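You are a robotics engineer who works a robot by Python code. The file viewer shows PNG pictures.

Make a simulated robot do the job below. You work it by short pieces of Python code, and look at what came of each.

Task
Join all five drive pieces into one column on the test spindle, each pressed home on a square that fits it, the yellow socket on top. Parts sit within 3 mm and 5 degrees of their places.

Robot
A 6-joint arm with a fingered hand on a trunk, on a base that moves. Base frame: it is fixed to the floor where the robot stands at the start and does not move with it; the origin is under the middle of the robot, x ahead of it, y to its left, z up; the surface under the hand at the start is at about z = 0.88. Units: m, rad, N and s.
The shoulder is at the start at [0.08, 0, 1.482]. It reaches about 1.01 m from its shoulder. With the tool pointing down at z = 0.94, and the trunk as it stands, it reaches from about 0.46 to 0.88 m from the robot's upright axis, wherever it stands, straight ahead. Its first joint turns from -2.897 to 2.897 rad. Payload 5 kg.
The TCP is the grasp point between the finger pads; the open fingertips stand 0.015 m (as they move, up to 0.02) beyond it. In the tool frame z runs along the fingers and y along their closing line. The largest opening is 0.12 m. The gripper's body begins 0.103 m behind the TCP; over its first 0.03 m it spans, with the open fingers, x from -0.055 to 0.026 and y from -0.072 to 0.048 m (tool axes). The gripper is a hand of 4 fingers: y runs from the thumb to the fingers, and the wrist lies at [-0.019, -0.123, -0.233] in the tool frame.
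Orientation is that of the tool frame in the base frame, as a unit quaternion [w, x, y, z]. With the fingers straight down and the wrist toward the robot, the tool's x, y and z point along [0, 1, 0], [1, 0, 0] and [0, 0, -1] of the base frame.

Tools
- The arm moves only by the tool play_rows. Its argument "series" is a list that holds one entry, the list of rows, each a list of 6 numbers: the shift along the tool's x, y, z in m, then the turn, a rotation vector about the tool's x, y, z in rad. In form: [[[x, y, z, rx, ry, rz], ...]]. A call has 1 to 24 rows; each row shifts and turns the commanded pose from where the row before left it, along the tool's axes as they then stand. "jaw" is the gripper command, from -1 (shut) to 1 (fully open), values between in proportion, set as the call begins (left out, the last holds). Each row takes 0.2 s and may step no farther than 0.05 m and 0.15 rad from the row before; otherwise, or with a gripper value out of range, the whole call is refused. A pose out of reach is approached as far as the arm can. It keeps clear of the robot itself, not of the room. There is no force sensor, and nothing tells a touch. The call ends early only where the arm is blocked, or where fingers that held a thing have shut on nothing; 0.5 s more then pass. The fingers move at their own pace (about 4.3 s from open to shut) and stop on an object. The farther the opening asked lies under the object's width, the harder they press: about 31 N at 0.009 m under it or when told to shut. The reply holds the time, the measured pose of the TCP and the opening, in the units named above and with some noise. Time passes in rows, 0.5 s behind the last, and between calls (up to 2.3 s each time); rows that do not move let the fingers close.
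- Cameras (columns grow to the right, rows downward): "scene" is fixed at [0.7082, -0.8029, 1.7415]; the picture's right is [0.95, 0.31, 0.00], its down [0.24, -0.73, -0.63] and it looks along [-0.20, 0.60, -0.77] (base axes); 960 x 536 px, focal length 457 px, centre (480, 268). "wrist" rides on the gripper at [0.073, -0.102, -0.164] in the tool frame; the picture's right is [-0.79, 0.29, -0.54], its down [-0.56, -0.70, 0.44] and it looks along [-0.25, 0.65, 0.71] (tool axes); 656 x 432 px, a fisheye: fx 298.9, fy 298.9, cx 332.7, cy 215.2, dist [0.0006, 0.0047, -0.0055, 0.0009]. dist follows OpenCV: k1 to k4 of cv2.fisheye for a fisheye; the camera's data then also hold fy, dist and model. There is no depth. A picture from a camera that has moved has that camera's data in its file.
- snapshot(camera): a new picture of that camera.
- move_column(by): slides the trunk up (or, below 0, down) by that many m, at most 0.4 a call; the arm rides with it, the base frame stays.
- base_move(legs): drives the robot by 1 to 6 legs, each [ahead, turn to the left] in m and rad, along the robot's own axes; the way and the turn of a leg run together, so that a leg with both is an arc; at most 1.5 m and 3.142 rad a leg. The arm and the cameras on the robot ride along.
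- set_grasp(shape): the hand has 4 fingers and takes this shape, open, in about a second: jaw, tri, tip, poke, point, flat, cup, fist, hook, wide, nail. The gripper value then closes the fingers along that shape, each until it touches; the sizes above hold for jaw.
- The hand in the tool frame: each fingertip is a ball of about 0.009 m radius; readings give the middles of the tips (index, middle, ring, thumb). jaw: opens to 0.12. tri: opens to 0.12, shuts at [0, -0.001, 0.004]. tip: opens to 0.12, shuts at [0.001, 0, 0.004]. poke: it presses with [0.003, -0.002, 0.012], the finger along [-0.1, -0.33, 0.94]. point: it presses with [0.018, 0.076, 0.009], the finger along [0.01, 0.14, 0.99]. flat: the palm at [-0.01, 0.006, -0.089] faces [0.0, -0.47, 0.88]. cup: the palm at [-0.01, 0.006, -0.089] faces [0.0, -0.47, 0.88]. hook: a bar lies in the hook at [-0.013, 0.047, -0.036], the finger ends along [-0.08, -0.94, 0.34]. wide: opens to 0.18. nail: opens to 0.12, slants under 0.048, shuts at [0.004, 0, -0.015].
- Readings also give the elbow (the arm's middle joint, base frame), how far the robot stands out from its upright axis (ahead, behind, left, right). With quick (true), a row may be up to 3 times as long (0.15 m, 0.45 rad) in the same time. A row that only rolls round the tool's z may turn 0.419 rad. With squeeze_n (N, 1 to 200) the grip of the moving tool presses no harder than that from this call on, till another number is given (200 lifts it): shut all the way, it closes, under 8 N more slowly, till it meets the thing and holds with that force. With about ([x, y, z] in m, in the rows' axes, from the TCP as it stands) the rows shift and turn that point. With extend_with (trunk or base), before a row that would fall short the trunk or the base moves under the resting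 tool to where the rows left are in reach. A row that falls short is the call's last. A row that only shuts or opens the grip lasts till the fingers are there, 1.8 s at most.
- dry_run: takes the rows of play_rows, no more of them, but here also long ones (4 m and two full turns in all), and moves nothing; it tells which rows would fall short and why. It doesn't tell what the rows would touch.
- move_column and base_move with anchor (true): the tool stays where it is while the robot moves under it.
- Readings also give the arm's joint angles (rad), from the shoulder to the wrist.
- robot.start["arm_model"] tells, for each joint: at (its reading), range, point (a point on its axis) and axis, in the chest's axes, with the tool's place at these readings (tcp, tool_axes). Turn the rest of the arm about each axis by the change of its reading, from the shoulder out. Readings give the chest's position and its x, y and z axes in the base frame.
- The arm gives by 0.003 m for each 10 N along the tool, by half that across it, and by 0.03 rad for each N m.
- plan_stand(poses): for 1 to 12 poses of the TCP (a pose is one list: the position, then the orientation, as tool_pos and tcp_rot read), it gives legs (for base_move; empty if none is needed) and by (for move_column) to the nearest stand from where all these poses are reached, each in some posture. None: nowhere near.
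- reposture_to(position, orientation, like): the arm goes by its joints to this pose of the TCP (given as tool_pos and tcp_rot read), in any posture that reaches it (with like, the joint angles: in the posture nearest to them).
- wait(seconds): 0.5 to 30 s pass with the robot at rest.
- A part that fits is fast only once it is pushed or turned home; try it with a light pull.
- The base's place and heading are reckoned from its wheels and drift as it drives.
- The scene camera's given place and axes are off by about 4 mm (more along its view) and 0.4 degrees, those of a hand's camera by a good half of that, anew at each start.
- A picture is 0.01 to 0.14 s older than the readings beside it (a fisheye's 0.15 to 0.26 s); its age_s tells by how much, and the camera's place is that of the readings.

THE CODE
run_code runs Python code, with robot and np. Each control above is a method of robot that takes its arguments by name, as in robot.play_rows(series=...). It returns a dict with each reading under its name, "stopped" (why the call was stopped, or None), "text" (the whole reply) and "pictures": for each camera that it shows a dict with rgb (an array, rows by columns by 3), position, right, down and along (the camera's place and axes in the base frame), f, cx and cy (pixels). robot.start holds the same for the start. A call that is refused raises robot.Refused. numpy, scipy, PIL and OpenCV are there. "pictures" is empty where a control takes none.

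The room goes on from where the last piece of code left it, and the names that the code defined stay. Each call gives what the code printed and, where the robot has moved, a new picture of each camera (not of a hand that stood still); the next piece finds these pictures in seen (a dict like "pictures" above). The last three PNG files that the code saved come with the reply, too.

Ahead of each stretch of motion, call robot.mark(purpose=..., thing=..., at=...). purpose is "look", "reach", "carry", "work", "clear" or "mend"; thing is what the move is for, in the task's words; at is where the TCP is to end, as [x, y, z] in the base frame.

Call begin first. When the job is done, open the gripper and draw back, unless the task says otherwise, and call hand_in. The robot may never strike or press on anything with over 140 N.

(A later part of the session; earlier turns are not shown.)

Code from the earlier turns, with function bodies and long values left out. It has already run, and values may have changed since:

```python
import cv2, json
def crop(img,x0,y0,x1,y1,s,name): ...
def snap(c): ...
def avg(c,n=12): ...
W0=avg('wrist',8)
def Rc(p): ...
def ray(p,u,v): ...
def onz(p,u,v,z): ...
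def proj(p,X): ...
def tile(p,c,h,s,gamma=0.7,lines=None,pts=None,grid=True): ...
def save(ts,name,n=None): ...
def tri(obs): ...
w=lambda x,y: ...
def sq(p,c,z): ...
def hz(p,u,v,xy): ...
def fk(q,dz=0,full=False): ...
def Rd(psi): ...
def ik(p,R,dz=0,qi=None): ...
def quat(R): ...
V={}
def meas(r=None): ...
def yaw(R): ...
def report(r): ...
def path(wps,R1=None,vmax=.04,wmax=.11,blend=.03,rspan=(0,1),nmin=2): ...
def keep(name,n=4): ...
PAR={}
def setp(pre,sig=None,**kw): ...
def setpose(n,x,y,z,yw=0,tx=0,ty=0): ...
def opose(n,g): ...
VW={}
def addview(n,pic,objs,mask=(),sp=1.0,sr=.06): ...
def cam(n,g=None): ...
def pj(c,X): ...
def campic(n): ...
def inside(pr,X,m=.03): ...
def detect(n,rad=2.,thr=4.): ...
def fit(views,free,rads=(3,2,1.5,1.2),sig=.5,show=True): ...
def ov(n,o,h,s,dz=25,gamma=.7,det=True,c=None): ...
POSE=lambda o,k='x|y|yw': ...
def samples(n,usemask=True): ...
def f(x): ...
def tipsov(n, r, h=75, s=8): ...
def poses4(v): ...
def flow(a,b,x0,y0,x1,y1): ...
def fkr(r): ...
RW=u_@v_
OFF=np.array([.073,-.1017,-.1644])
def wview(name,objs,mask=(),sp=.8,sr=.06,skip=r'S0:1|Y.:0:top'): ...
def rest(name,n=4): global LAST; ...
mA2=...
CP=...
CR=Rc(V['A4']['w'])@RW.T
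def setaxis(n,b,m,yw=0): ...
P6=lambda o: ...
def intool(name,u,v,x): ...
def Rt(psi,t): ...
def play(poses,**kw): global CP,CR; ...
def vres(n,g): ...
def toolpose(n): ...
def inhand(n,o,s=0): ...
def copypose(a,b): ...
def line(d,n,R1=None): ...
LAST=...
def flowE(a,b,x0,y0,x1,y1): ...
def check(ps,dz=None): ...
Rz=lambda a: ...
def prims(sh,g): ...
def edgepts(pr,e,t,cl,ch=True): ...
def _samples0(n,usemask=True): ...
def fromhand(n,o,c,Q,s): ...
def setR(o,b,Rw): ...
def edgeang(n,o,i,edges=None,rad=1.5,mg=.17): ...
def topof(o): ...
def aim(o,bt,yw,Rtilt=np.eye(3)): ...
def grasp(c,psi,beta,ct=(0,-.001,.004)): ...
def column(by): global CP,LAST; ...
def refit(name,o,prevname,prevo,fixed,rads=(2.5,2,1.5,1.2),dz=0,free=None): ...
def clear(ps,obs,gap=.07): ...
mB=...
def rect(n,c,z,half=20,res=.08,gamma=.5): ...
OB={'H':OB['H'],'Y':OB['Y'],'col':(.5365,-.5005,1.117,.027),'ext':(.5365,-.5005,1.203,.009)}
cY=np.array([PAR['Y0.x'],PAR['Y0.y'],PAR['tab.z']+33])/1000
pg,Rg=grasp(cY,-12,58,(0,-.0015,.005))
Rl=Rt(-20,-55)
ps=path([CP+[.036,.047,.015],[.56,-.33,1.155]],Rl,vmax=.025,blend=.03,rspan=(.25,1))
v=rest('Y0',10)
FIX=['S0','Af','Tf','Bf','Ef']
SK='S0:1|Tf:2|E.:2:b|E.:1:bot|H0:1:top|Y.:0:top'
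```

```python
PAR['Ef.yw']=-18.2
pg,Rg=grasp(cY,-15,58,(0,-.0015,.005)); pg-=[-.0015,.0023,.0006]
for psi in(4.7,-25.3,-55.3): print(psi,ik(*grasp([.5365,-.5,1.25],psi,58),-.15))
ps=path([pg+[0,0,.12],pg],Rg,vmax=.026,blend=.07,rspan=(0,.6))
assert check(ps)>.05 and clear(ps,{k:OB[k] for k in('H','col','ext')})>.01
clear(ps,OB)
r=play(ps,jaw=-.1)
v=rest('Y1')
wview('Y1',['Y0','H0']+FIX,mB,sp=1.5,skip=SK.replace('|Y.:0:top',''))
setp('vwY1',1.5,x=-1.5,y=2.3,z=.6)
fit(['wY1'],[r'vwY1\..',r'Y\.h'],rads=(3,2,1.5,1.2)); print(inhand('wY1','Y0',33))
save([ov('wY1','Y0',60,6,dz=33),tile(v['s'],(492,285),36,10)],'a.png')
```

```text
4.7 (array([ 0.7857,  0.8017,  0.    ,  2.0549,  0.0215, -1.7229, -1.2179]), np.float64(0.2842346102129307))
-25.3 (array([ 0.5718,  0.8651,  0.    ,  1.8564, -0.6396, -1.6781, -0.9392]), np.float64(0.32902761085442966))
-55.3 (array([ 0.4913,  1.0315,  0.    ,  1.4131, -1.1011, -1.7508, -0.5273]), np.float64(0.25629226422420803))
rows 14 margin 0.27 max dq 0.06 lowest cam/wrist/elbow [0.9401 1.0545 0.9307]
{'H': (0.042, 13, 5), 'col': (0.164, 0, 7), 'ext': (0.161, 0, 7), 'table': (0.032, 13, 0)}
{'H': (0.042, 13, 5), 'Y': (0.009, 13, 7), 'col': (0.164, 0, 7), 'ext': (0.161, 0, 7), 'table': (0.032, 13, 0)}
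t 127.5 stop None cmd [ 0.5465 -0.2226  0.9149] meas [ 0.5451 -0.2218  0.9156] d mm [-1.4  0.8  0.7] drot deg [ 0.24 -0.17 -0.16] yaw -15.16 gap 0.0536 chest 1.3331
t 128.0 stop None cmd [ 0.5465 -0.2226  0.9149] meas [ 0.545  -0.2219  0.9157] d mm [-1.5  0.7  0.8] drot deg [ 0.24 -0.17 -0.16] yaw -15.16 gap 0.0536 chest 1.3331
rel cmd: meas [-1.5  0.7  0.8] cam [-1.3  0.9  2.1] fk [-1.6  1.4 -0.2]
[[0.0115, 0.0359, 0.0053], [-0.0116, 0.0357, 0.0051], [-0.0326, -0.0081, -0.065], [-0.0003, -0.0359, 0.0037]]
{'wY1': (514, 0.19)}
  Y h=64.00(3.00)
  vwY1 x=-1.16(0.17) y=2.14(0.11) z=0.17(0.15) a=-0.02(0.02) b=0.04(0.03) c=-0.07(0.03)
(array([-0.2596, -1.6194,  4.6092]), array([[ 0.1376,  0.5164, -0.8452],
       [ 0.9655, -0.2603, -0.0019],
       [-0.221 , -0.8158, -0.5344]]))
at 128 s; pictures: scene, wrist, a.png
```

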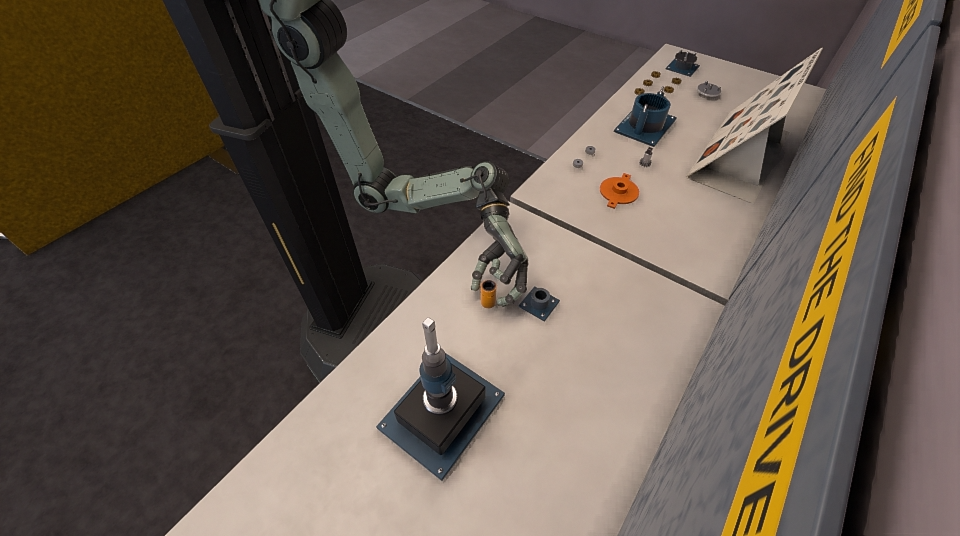

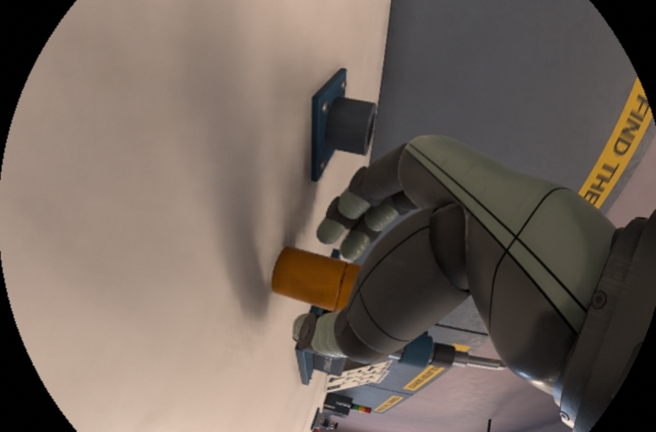

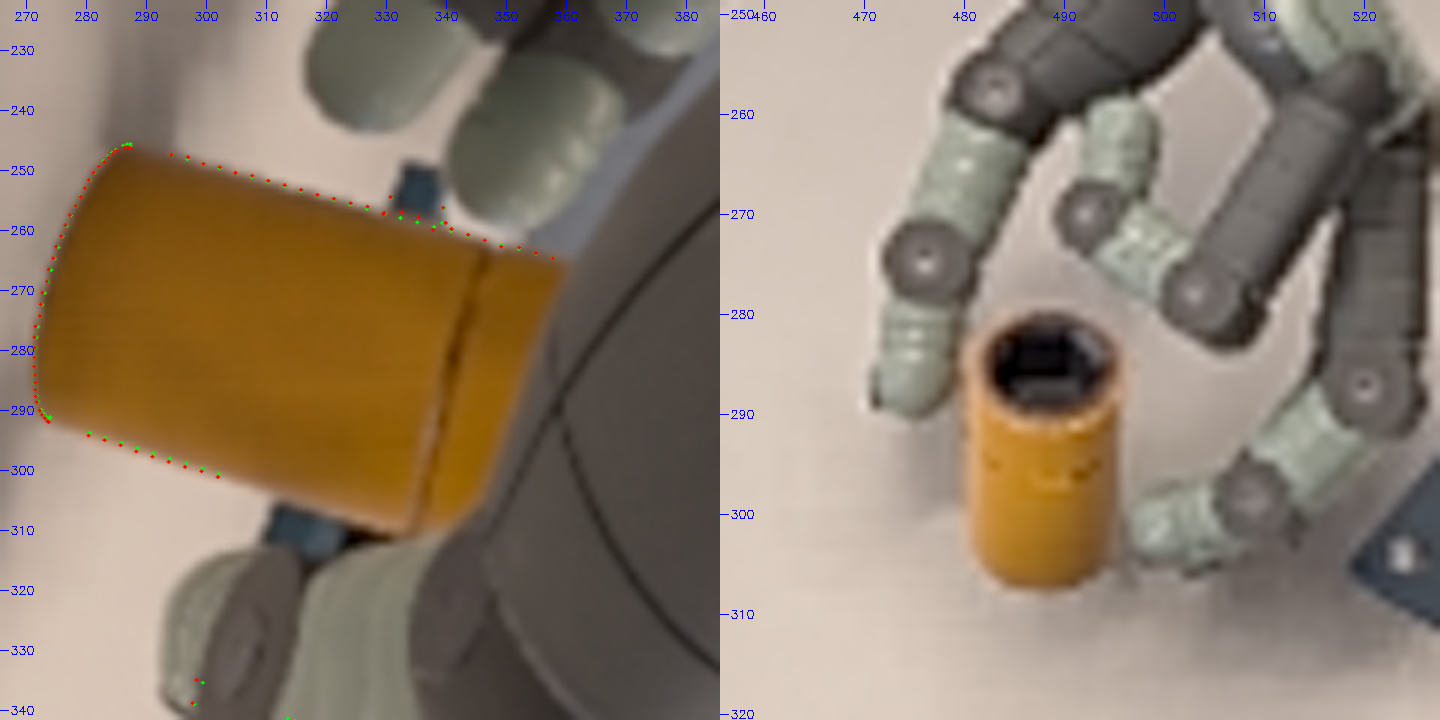

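```python
_prims1=prims
def prims(sh,g):
    P=_prims1(sh,g)
    if sh=='Y': P=P+[('cyl',g('Y.ri'),g('Y.h'),g('Y.h')+.1,(0,0))]
    return P
setp('Y',1,ri=14.9); PAR['Y0.yw']=-7.7
SK='S0:1|Tf:2|E.:2:b|E.:1:bot|H0:1:top|Y.:0:top|Y.:1:bot'
for n in('wY0','wE0','wA4','wY1'): VW[n]['skip']=SK
VW['s0']['skip']+='|Y.:1:bot'
fit(['s0','wY0','wE0','wA4','wY1'],[r'Y\..*',POSE('Y0','x|y')],rads=(2,1.5,1.2))
r=play([(CP,CR)],jaw=-1,squeeze_n=11); print(r['fingertips'])
v=rest('Y2')
robot.mark(purpose='carry',thing='yellow socket onto the extension',at=[0.54,-0.498,1.223])
r=play(line([0,0,.009],3))
v=rest('Y3')
c_h,Q_h=inhand('wY1','Y0'); wview('Y3',['Y1','H0']+FIX,mB,sp=1,skip=SK)
for k in 'xyz': setp('vwY3',1,**{k:PAR['vwY1.'+k]})
fromhand('wY3','Y1',c_h,Q_h,0)
addview('sY3',v['s'],['Y1'],[[(490,294),(510,285),(510,305),(490,305)],[(472,270),(484,270),(482,290),(472,290)]]); VW['sY3']['skip']='Y.:0:top|Y.:1:bot'
P5=lambda o:o+r'\.(x|y|z|tx|ty)'
fit(['wY3','sY3'],[P5('Y1'),r'vwY3\..'],rads=(2,1.5,1.2)); print(inhand('wY3','Y1',33))
save([ov('wY3','Y1',60,6,dz=33),ov('sY3','Y1',24,15,dz=33)],'a.png')
```

```text
{'s0': (823, 0.1), 'wY0': (656, 0.2), 'wE0': (809, 0.2), 'wA4': (356, 0.2), 'wY1': (513, 0.2)}
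  Y r=17.06(0.04) h=63.58(0.09) cb=0.49(0.10) ct=1.50(0.30) cq=1.00(0.30) ri=15.52(0.04)
  Y0 x=542.44(0.03) y=-224.00(0.07)
t 130.1 stop None cmd [ 0.5465 -0.2226  0.9149] meas [ 0.5449 -0.2217  0.9154] d mm [-1.6  0.9  0.5] drot deg [ 0.23  0.02 -0.18] yaw -15.18 gap 0.0291 chest 1.3331
[[0.0108, 0.0218, 0.0038], [-0.0125, 0.0223, 0.0053], [-0.0326, -0.008, -0.0711], [-0.0004, -0.0256, 0.0033]]
t 130.6 stop None cmd [ 0.5465 -0.2226  0.9149] meas [ 0.545  -0.2217  0.9155] d mm [-1.5  0.9  0.6] drot deg [ 0.23  0.02 -0.18] yaw -15.18 gap 0.0291 chest 1.3331
rel cmd: meas [-1.5  0.9  0.6] cam [-1.4  1.   2. ] fk [-1.6  1.4 -0.1]
[[0.0108, 0.0218, 0.0038], [-0.0125, 0.0223, 0.0053], [-0.0334, -0.0068, -0.076], [-0.0004, -0.0256, 0.0033]]
t 131.6 stop None cmd [ 0.5465 -0.2226  0.9239] meas [ 0.5453 -0.2233  0.9241] d mm [-1.2 -0.7  0.2] drot deg [ 0.37 -0.07 -0.12] yaw -15.12 gap 0.0285 chest 1.3331
t 132.1 stop None cmd [ 0.5465 -0.2226  0.9239] meas [ 0.5455 -0.2233  0.9241] d mm [-1.  -0.7  0.2] drot deg [ 0.25 -0.09 -0.02] yaw -15.02 gap 0.0285 chest 1.3331
rel cmd: meas [-1.  -0.7  0.2] cam [-0.5  0.7  0.1] fk [-1.3  1.   0.3]
[[0.0108, 0.0218, 0.0038], [-0.0115, 0.0216, 0.0052], [-0.0331, -0.0056, -0.0781], [0.0002, -0.026, 0.0041]]
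{'wY3': (511, 0.2), 'sY3': (46, 0.21)}
  vwY3 x=-0.87(0.29) y=1.57(0.13) z=0.32(0.22) a=0.06(0.03) b=0.06(0.04) c=-0.02(0.04)
  Y1 x=543.13(0.22) y=-225.19(0.46) z=9.08(0.13) tx=-1.70(0.53) ty=-0.34(0.27)
(array([-0.2584, -1.6849,  4.2692]), array([[ 0.0596,  0.5541, -0.8303],
       [ 0.9916, -0.1287, -0.0148],
       [-0.1151, -0.8224, -0.5571]]))
at 132 s; pictures: scene, wrist, a.png
```

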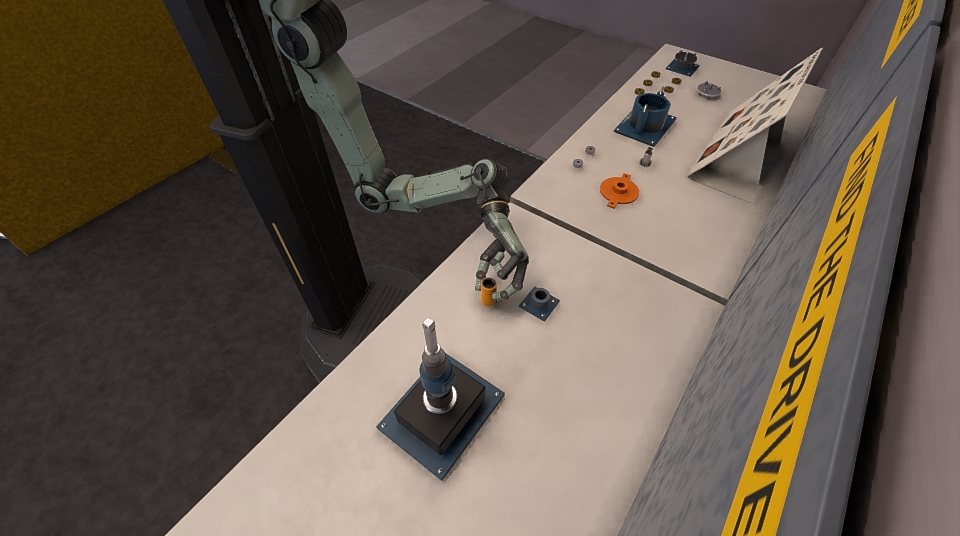

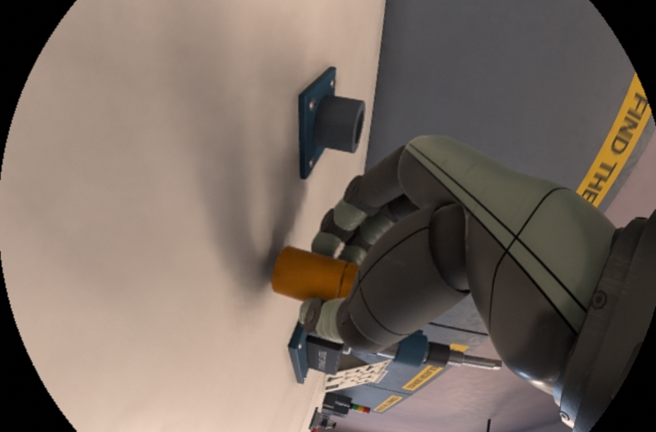

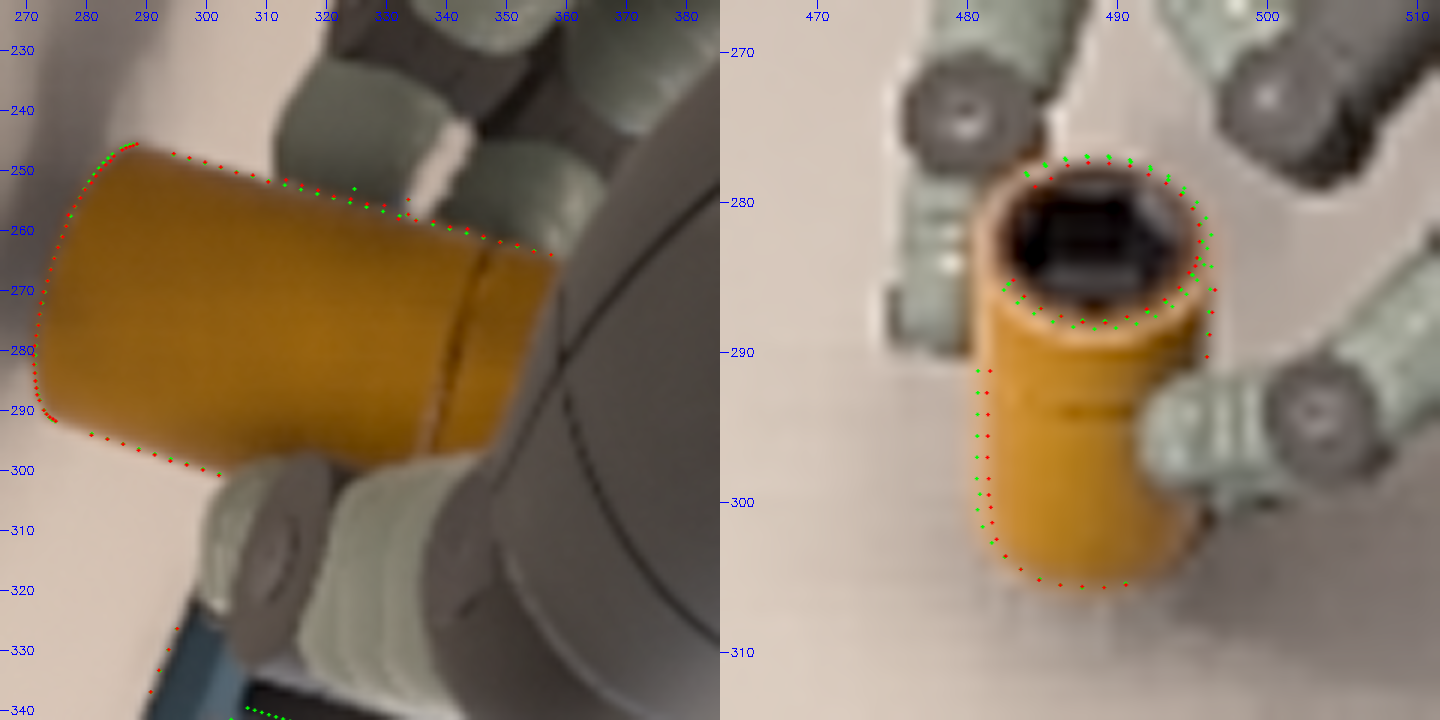

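```python
PAR['Y1.tx']*=.5; PAR['Y1.y']+=.5
p1,R1=aim('Y1',topof('Ef')+[0,0,12],PAR['Ef.yw']+30); print(p1,yaw(R1))
ps=path([CP+[0,-.01,.17],p1+[0,.12,.012],p1+[0,.012,.012],p1],R1,vmax=.026,wmax=.07,blend=.10,rspan=(.17,.9))
assert check(ps)>.05 and clear(ps,{k:OB[k] for k in('H','col','ext')})>.01
r=play(ps)
v=rest('Y4')
c_h,Q_h=inhand('wY3','Y1'); wview('Y4',['Y2']+FIX,mB,sp=1.5,skip=SK); setp('vwY4',1.5,x=-2,y=1,z=0); fromhand('wY4','Y2',c_h,Q_h,0)
addview('sY4',v['s'],['Y2']+FIX)
save([ov('wY4','Y2',90,4,c=(280,270)),ov('sY4','Y2',30,12,dz=20)],'a.png')
```

```text
shift mm [  -6.85 -275.08  324.7 ] turn deg [ 0.79  0.48 19.48]
[ 0.5391 -0.4971  1.2486] 4.482108974727272
rows 22 margin 0.12 max dq 0.08 lowest cam/wrist/elbow [0.9542 1.0685 0.9318]
{'H': (0.053, 0, 5), 'col': (0.148, 21, 6), 'ext': (0.078, 21, 6), 'table': (0.046, 0, 0)}
t 137.0 stop None cmd [ 0.5391 -0.4971  1.2486] meas [ 0.5359 -0.4965  1.2471] d mm [-3.2  0.6 -1.5] drot deg [-0.24  0.07 -0.3 ] yaw 4.18 gap 0.0277 chest 1.3331
t 137.5 stop None cmd [ 0.5391 -0.4971  1.2486] meas [ 0.536  -0.4977  1.2477] d mm [-3.1 -0.6 -0.9] drot deg [-0.24  0.07 -0.3 ] yaw 4.18 gap 0.0277 chest 1.3331
rel cmd: meas [-3.1 -0.6 -0.9] cam [-1.3 -1.  -2.2] fk [-2.9 -0.1 -1.5]
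[[0.0111, 0.0222, 0.006], [-0.0124, 0.0226, 0.0044], [-0.0331, -0.0056, -0.0781], [0.0002, -0.026, 0.0041]]
at 137 s; pictures: scene, wrist, a.png
```

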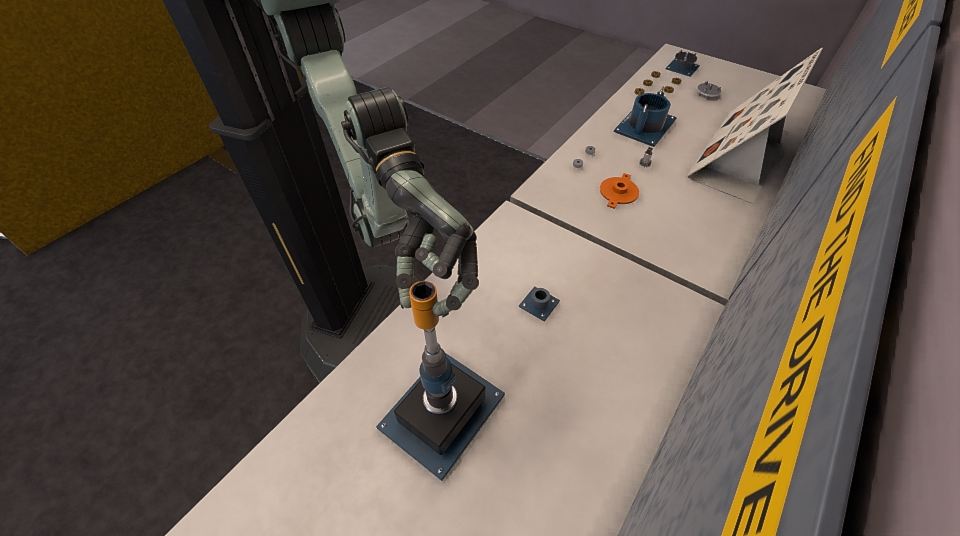

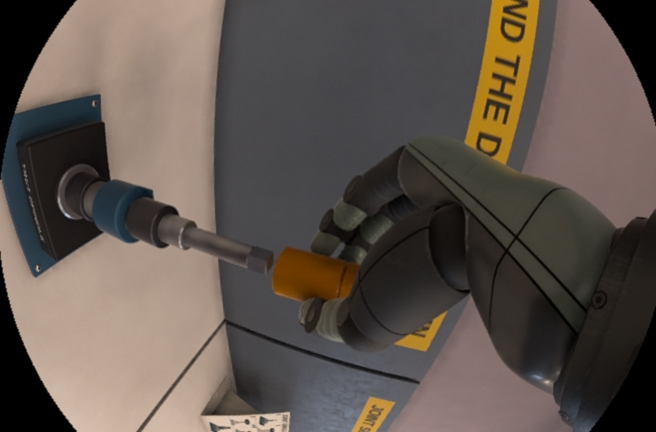

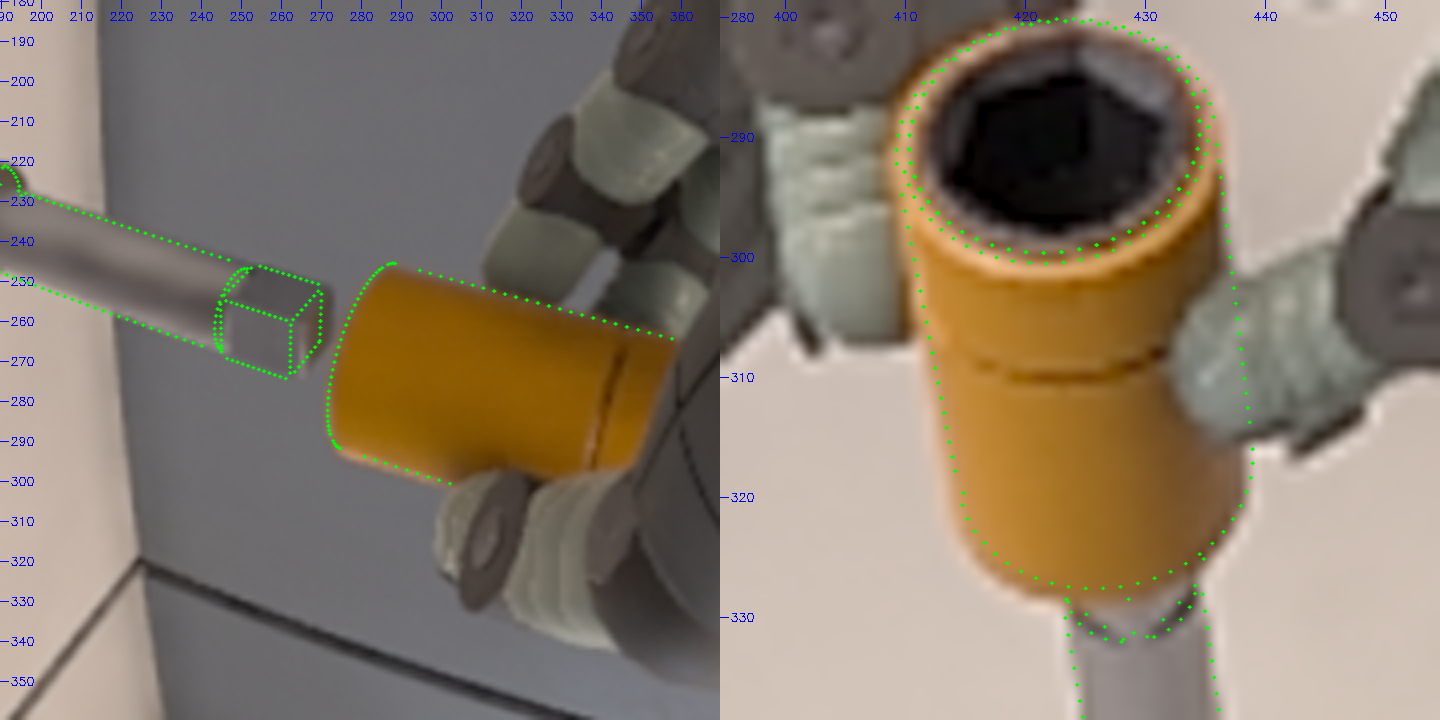

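```python
addview('sY4',V['Y4']['s'],['Y2']+FIX,[[(431,306),(437,299),(455,295),(455,316),(438,318),(432,314)],[(395,275),(414,275),(409,286),(411,309),(395,309)]]); VW['sY4']['skip']='S0:[01]|Af:1|Tf:4|Tf:2:top|E.:1:(top|bot)|E.:2|Y.:0:top|Y.:1:bot'
setp('vwY4',1.5,x=-2.3,y=.7,z=-1.5); fromhand('wY4','Y2',c_h,Q_h,0)
fit(['wY4','sY4'],[P5('Y2'),r'vwY4\..'],rads=(3,2),show=False)
setp('Ef',.15,tx=0,ty=0)
fit(['wY4','sY4','sY0'],[P5('Y2'),r'vwY4\..',r'Y\.(r|ri)',r'E\.(h|l)',POSE('Ef','x|y|tx|ty')],rads=(2,1.5,1.2))
aim('Y2',topof('Ef'),PAR['Ef.yw']+30); print(inhand('wY4','Y2',33)); edgeang('wY4','Ef',2)
def hexov(n,o):
    p,R=opose(o,PAR.__getitem__); c=p+R[:,2]*PAR['Y.h']; a=rect(n,c,c[2]-2,gamma=.45).copy()
    th=np.radians(PAR[o+'.yw']+30+60*np.arange(7)); Q=np.stack([250+11.3*np.cos(th)/.08,250-11.3*np.sin(th)/.08],-1)
    cv2.polylines(a,[Q.astype(np.int32)],False,(0,255,0),1,cv2.LINE_AA); return a
save([ov('wY4','Y2',60,7,c=(290,270),gamma=.55),ov('sY4','Y2',30,14,dz=20)],'a.png'); save([hexov('sY4','Y2'),hexov('wY0','Y0')],'b.png')
```

```text
{'wY4': (873, 0.24), 'sY4': (466, 0.2), 'sY0': (388, 0.2)}
  E h=85.61(0.21) l=14.44(0.20)
  Y r=17.39(0.07) ri=15.37(0.13)
  Ef x=536.34(0.09) y=-500.13(0.11) tx=-0.03(0.11) ty=0.07(0.08)
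  vwY4 x=-2.49(0.24) y=1.06(0.27) z=-1.22(0.17) a=-0.02(0.03) b=0.12(0.03) c=-0.01(0.05)
  Y2 x=535.13(0.17) y=-502.02(0.22) z=332.40(0.14) tx=-1.81(0.27) ty=0.85(0.21)
shift mm [ 1.34  1.94 -9.75] turn deg [ 1.81 -0.85  0.09]
(array([-0.9075, -1.2687,  5.1166]), array([[ 0.0767,  0.5572, -0.8268],
       [ 0.9916, -0.1291,  0.005 ],
       [-0.104 , -0.8203, -0.5624]]))
   wY4 Ef t0 -12.1 off 1.37 con 5 res 0.18 L 8
   wY4 Ef t1 -19.8 off -1.02 con 26 res 0.11 L 10
   wY4 Ef t2 -9.5 off -0.20 con 21 res 0.18 L 8
   wY4 Ef t3 -20.7 off -0.27 con 24 res 0.14 L 9
   wY4 Ef b0 -8.1 off 1.76 con 14 res 0.16 L 8
   wY4 Ef b1 -30.9 off 0.69 con 14 res 0.24 L 10
at 137 s; pictures: a.png, b.png
```

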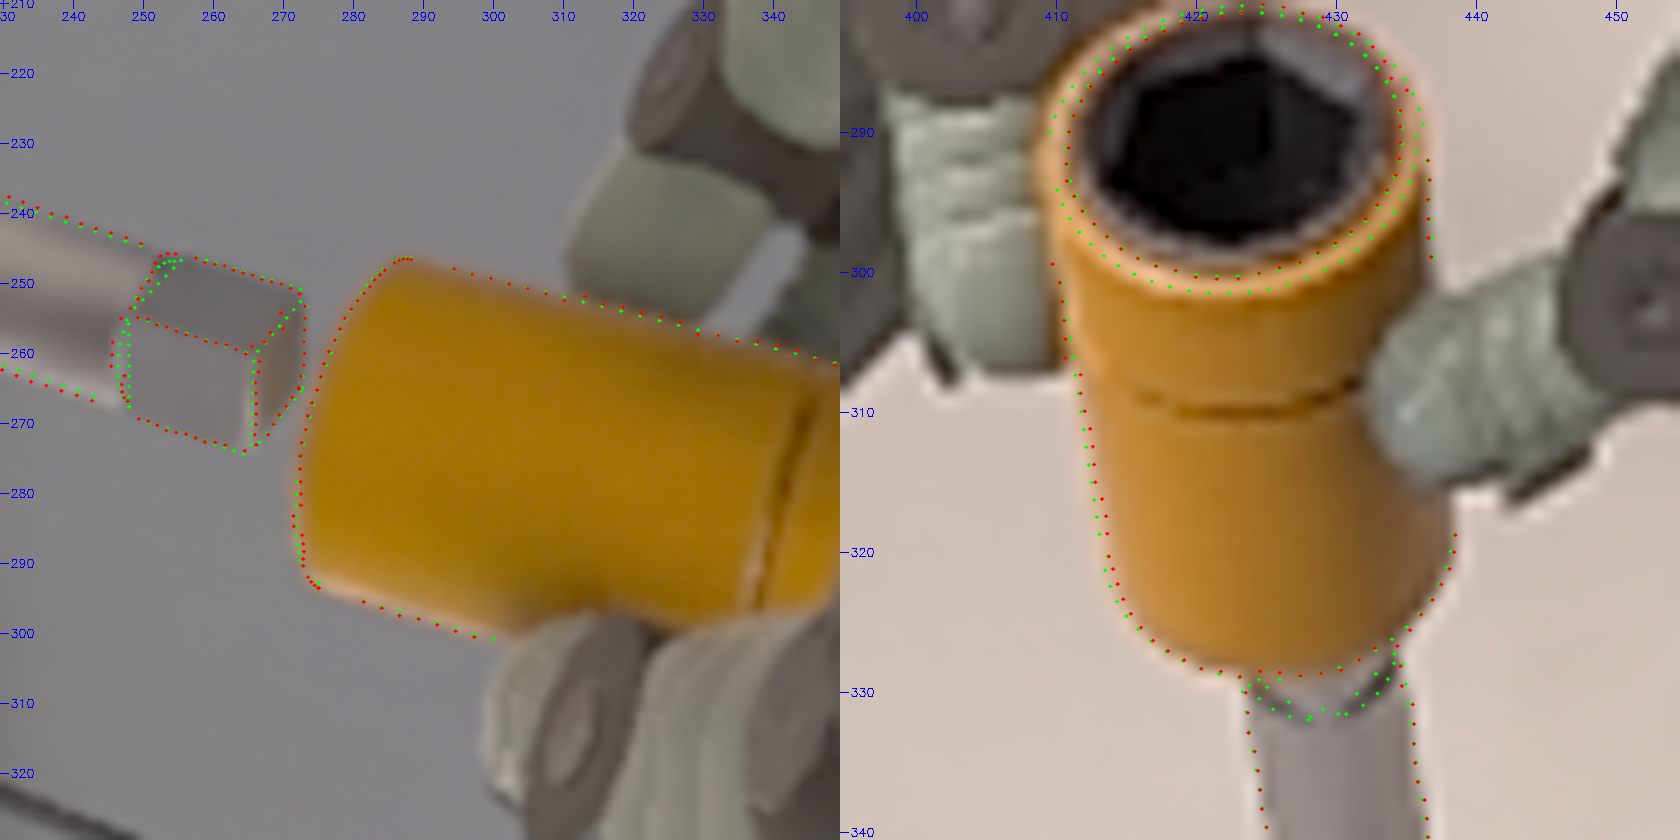

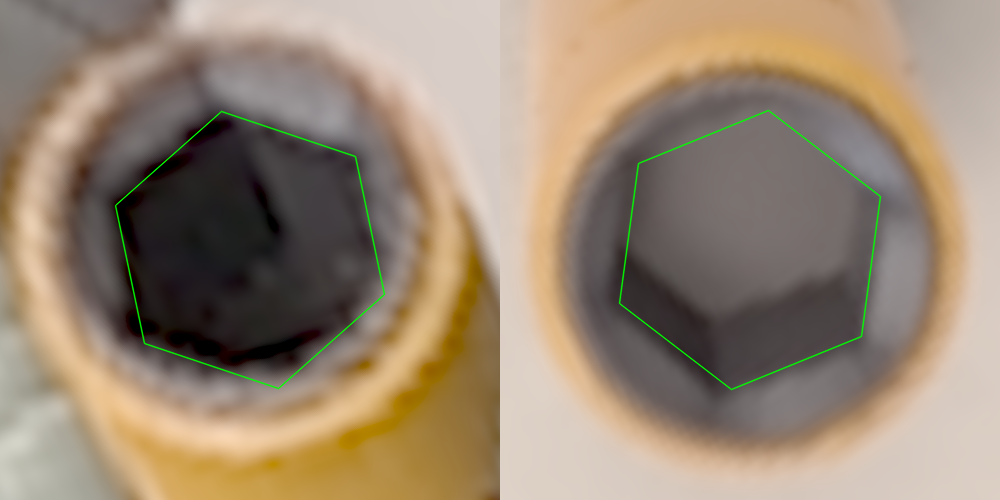

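```python
p1,R1=aim('Y2',topof('Ef')+[0,0,2],PAR['Ef.yw']+30)
r=play(line(p1-CP,3,R1))
v=rest('Y5')
refit('Y5','Y3','Y4','Y2',FIX,free=P5('Y3'))
aim('Y3',topof('Ef'),PAR['Ef.yw']+30); print(inhand('wY5','Y3')[0],inhand('wY4','Y2')[0])
save([ov('wY5','Y3',60,7,c=(290,270),gamma=.55),ov('sY5','Y3',30,14,dz=25)],'a.png')
```

```text
shift mm [ 1.34  1.94 -7.75] turn deg [ 1.81 -0.85  0.09]
t 138.3 stop None cmd [ 0.5399 -0.4963  1.241 ] meas [ 0.5374 -0.4965  1.2391] d mm [-2.5 -0.2 -1.9] drot deg [ 0.02 -0.08 -0.  ] yaw 4.58 gap 0.0277 chest 1.3331
t 138.8 stop None cmd [ 0.5399 -0.4963  1.241 ] meas [ 0.5373 -0.4966  1.2391] d mm [-2.6 -0.3 -1.9] drot deg [ 0.02 -0.08 -0.  ] yaw 4.58 gap 0.0277 chest 1.3331
rel cmd: meas [-2.6 -0.3 -1.9] cam [-1.6 -1.8 -0.4] fk [-3.2  0.2 -1.3]
[[0.0111, 0.0222, 0.006], [-0.0124, 0.0226, 0.0044], [-0.0331, -0.0056, -0.0781], [0.0002, -0.026, 0.0041]]
{'sY5': (455, 0.2), 'wY5': (838, 0.28)}
  vwY5 x=-2.80(0.22) y=1.43(0.25) z=-1.01(0.14) a=-0.03(0.03) b=0.12(0.03) c=-0.02(0.05)
  Y3 x=536.24(0.17) y=-499.88(0.22) z=325.01(0.12) tx=-0.10(0.28) ty=0.06(0.23)
shift mm [ 0.22 -0.2  -2.35] turn deg [ 0.1  -0.06 -0.39]
[26.1697 -1.3358 23.785 ] [26.3784 -1.4341 23.6761]
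at 139 s; pictures: scene, wrist, a.png
```

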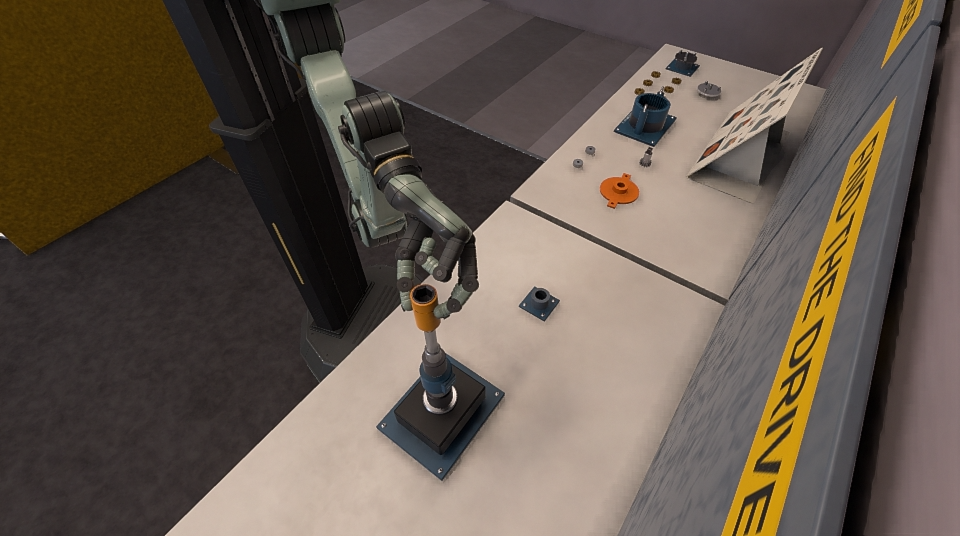

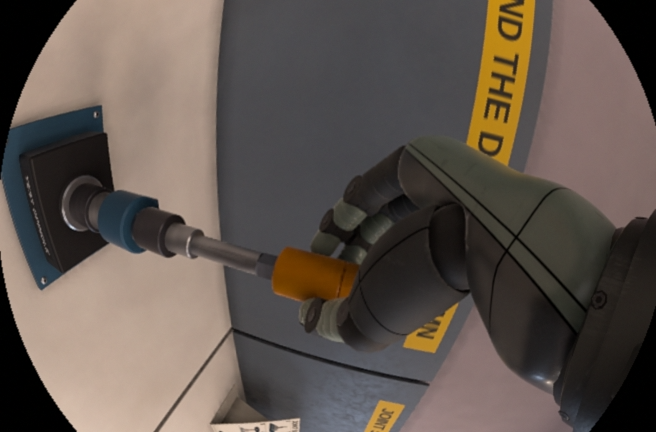

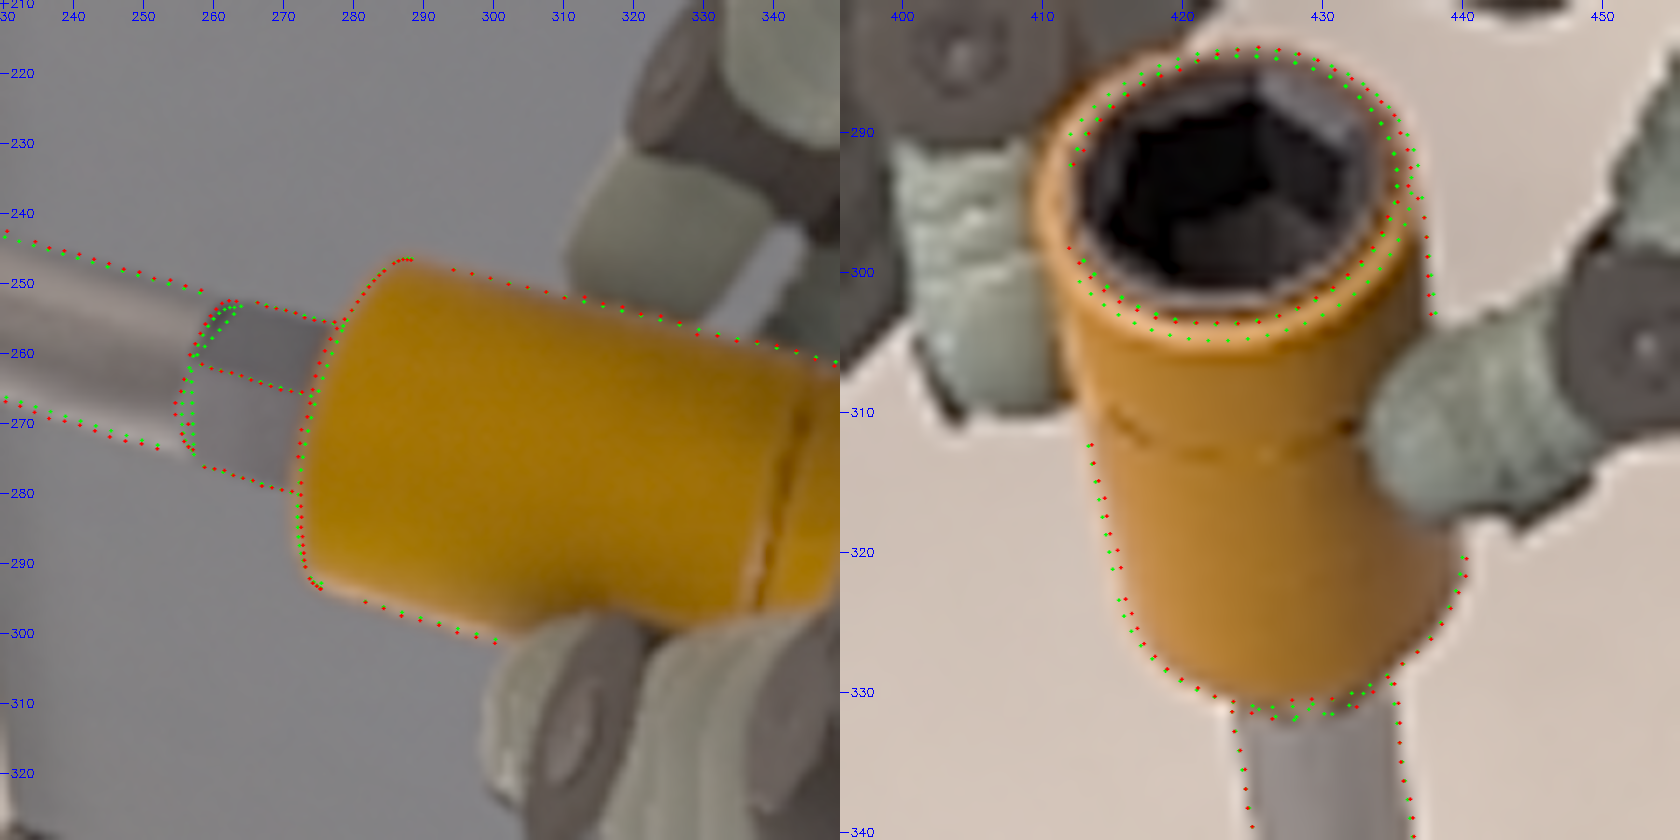

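```python
robot.mark(purpose='work',thing='yellow socket: find the square and press onto the extension',at=[round(float(x),4) for x in CP-[0,0,.017]])
r=play(line([.0002,-.0002,-.0055],4))
v=rest('Y6')
refit('Y6','Y4','Y5','Y3',FIX,free=P5('Y4'))
aim('Y4',topof('Ef'),PAR['Ef.yw']+30); print(inhand('wY5','Y3')[0],inhand('wY6','Y4')[0])
save([ov('wY6','Y4',60,7,c=(290,270),gamma=.55),ov('sY6','Y4',30,14,dz=25)],'a.png')
```

```text
t 140.0 stop None cmd [ 0.5401 -0.4965  1.2355] meas [ 0.538  -0.4962  1.2363] d mm [-2.1  0.3  0.8] drot deg [-0.2  -0.15  0.22] yaw 4.80 gap 0.0277 chest 1.3332
t 140.5 stop None cmd [ 0.5401 -0.4965  1.2355] meas [ 0.538  -0.4962  1.2363] d mm [-2.1  0.3  0.8] drot deg [-0.2  -0.15  0.22] yaw 4.80 gap 0.0277 chest 1.3332
rel cmd: meas [-2.1  0.3  0.8] cam [-1.2  0.8  1.8] fk [-2.8 -0.2  1.8]
[[0.0111, 0.0222, 0.006], [-0.0124, 0.0226, 0.0044], [-0.0331, -0.0056, -0.0781], [-0.002, -0.0258, 0.0031]]
{'sY6': (454, 0.2), 'wY6': (837, 0.28)}
  vwY6 x=-2.91(0.22) y=2.03(0.24) z=2.34(0.14) a=-0.01(0.03) b=0.15(0.03) c=-0.03(0.05)
  Y4 x=536.09(0.17) y=-499.91(0.22) z=323.30(0.12) tx=0.21(0.26) ty=0.97(0.22)
shift mm [ 0.38 -0.17 -0.65] turn deg [-0.21 -0.97 -0.52]
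[26.1697 -1.3358 23.785 ] [25.5661 -1.6696 23.6741]
at 140 s; pictures: scene, wrist, a.png
```

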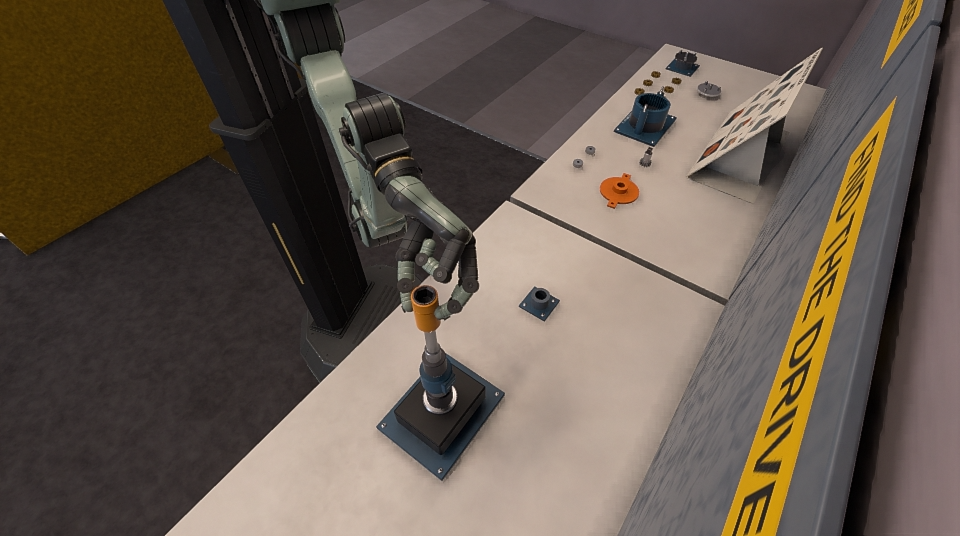

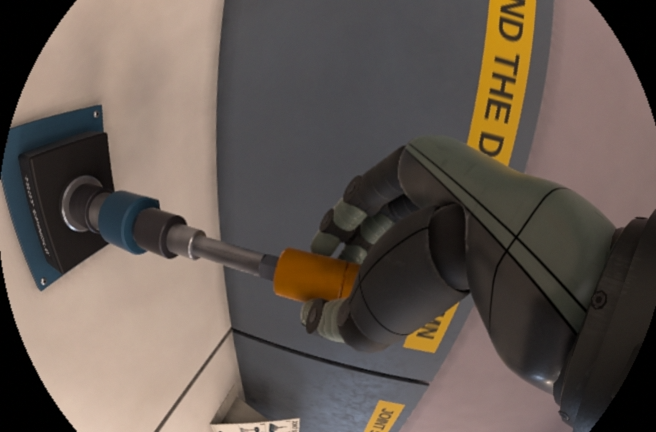

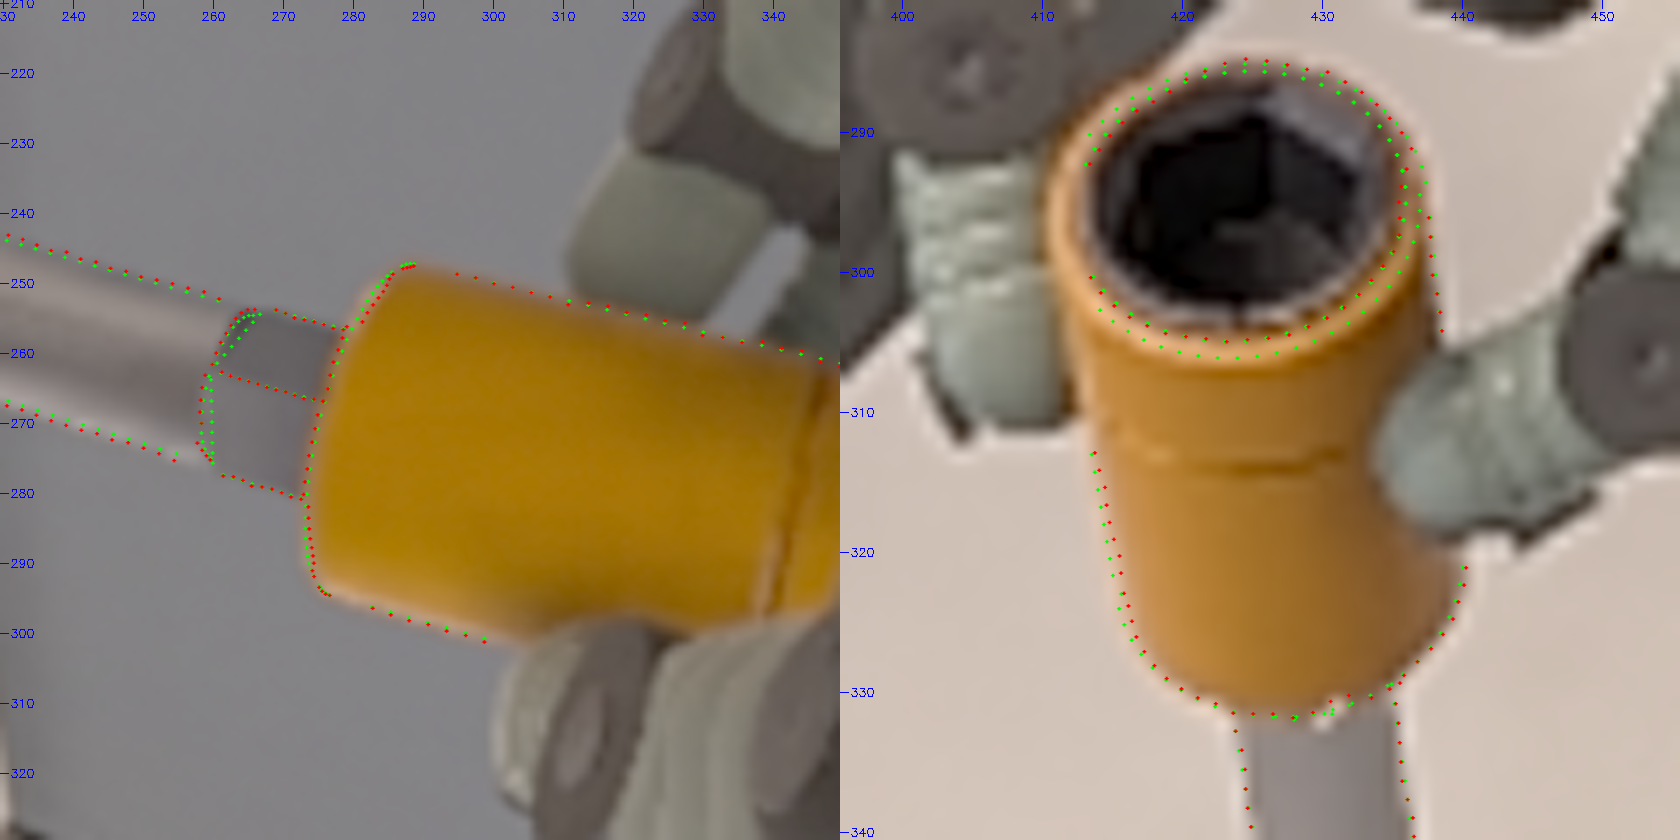

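```python
def twist(deg,z,c,n=7):
    ax=CP+CR@c/1000; base=np.r_[CP[:2],z]; ax=ax+(base-CP); k=np.arange(n)+.5; w_=np.minimum(1,np.minimum(k,n-k)/1.5); s=np.cumsum(w_)/w_.sum()
    return [(base,CR)]+[(ax+Rz(deg*t)@(base-ax),Rz(deg*t)@CR) for t in s]
ps=twist(-30.4,1.2404,inhand('wY5','Y3')[0]); assert check(ps)>.05
r=play(ps)
v=rest('Y7')
c_h,Q_h=inhand('wY5','Y3'); wview('Y7',['Y5']+FIX,mB,sp=1.5,skip=SK); setp('vwY7',1.5,x=-2.5,y=1.2,z=-1); fromhand('wY7','Y5',c_h,Q_h,0)
addview('sY7',v['s'],['Y5']+FIX); VW['sY7']['skip']=VW['sY4']['skip']
save([ov('wY7','Y5',60,7,c=(290,270),gamma=.55),ov('sY7','Y5',30,14,dz=25)],'a.png')
```

```text
rows 8 margin 0.28 max dq 0.12 lowest cam/wrist/elbow [1.2725 1.387  1.0753]
t 142.4 stop None cmd [ 0.5425 -0.4975  1.2404] meas [ 0.5393 -0.4963  1.2396] d mm [-3.2  1.2 -0.8] drot deg [ 0.23 -0.16 -0.13] yaw -25.95 gap 0.0277 chest 1.3331
t 142.9 stop None cmd [ 0.5425 -0.4975  1.2404] meas [ 0.5404 -0.4976  1.2396] d mm [-2.1 -0.1 -0.8] drot deg [ 0.27 -0.13 -0.04] yaw -25.87 gap 0.0277 chest 1.3331
rel cmd: meas [-2.1 -0.1 -0.8] cam [-1.2  0.1 -0.3] fk [-3.   0.9 -0.4]
[[0.0111, 0.0222, 0.006], [-0.0124, 0.0226, 0.0044], [-0.0331, -0.0056, -0.0781], [-0.0003, -0.0263, 0.0039]]
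at 143 s; pictures: scene, wrist, a.png
```

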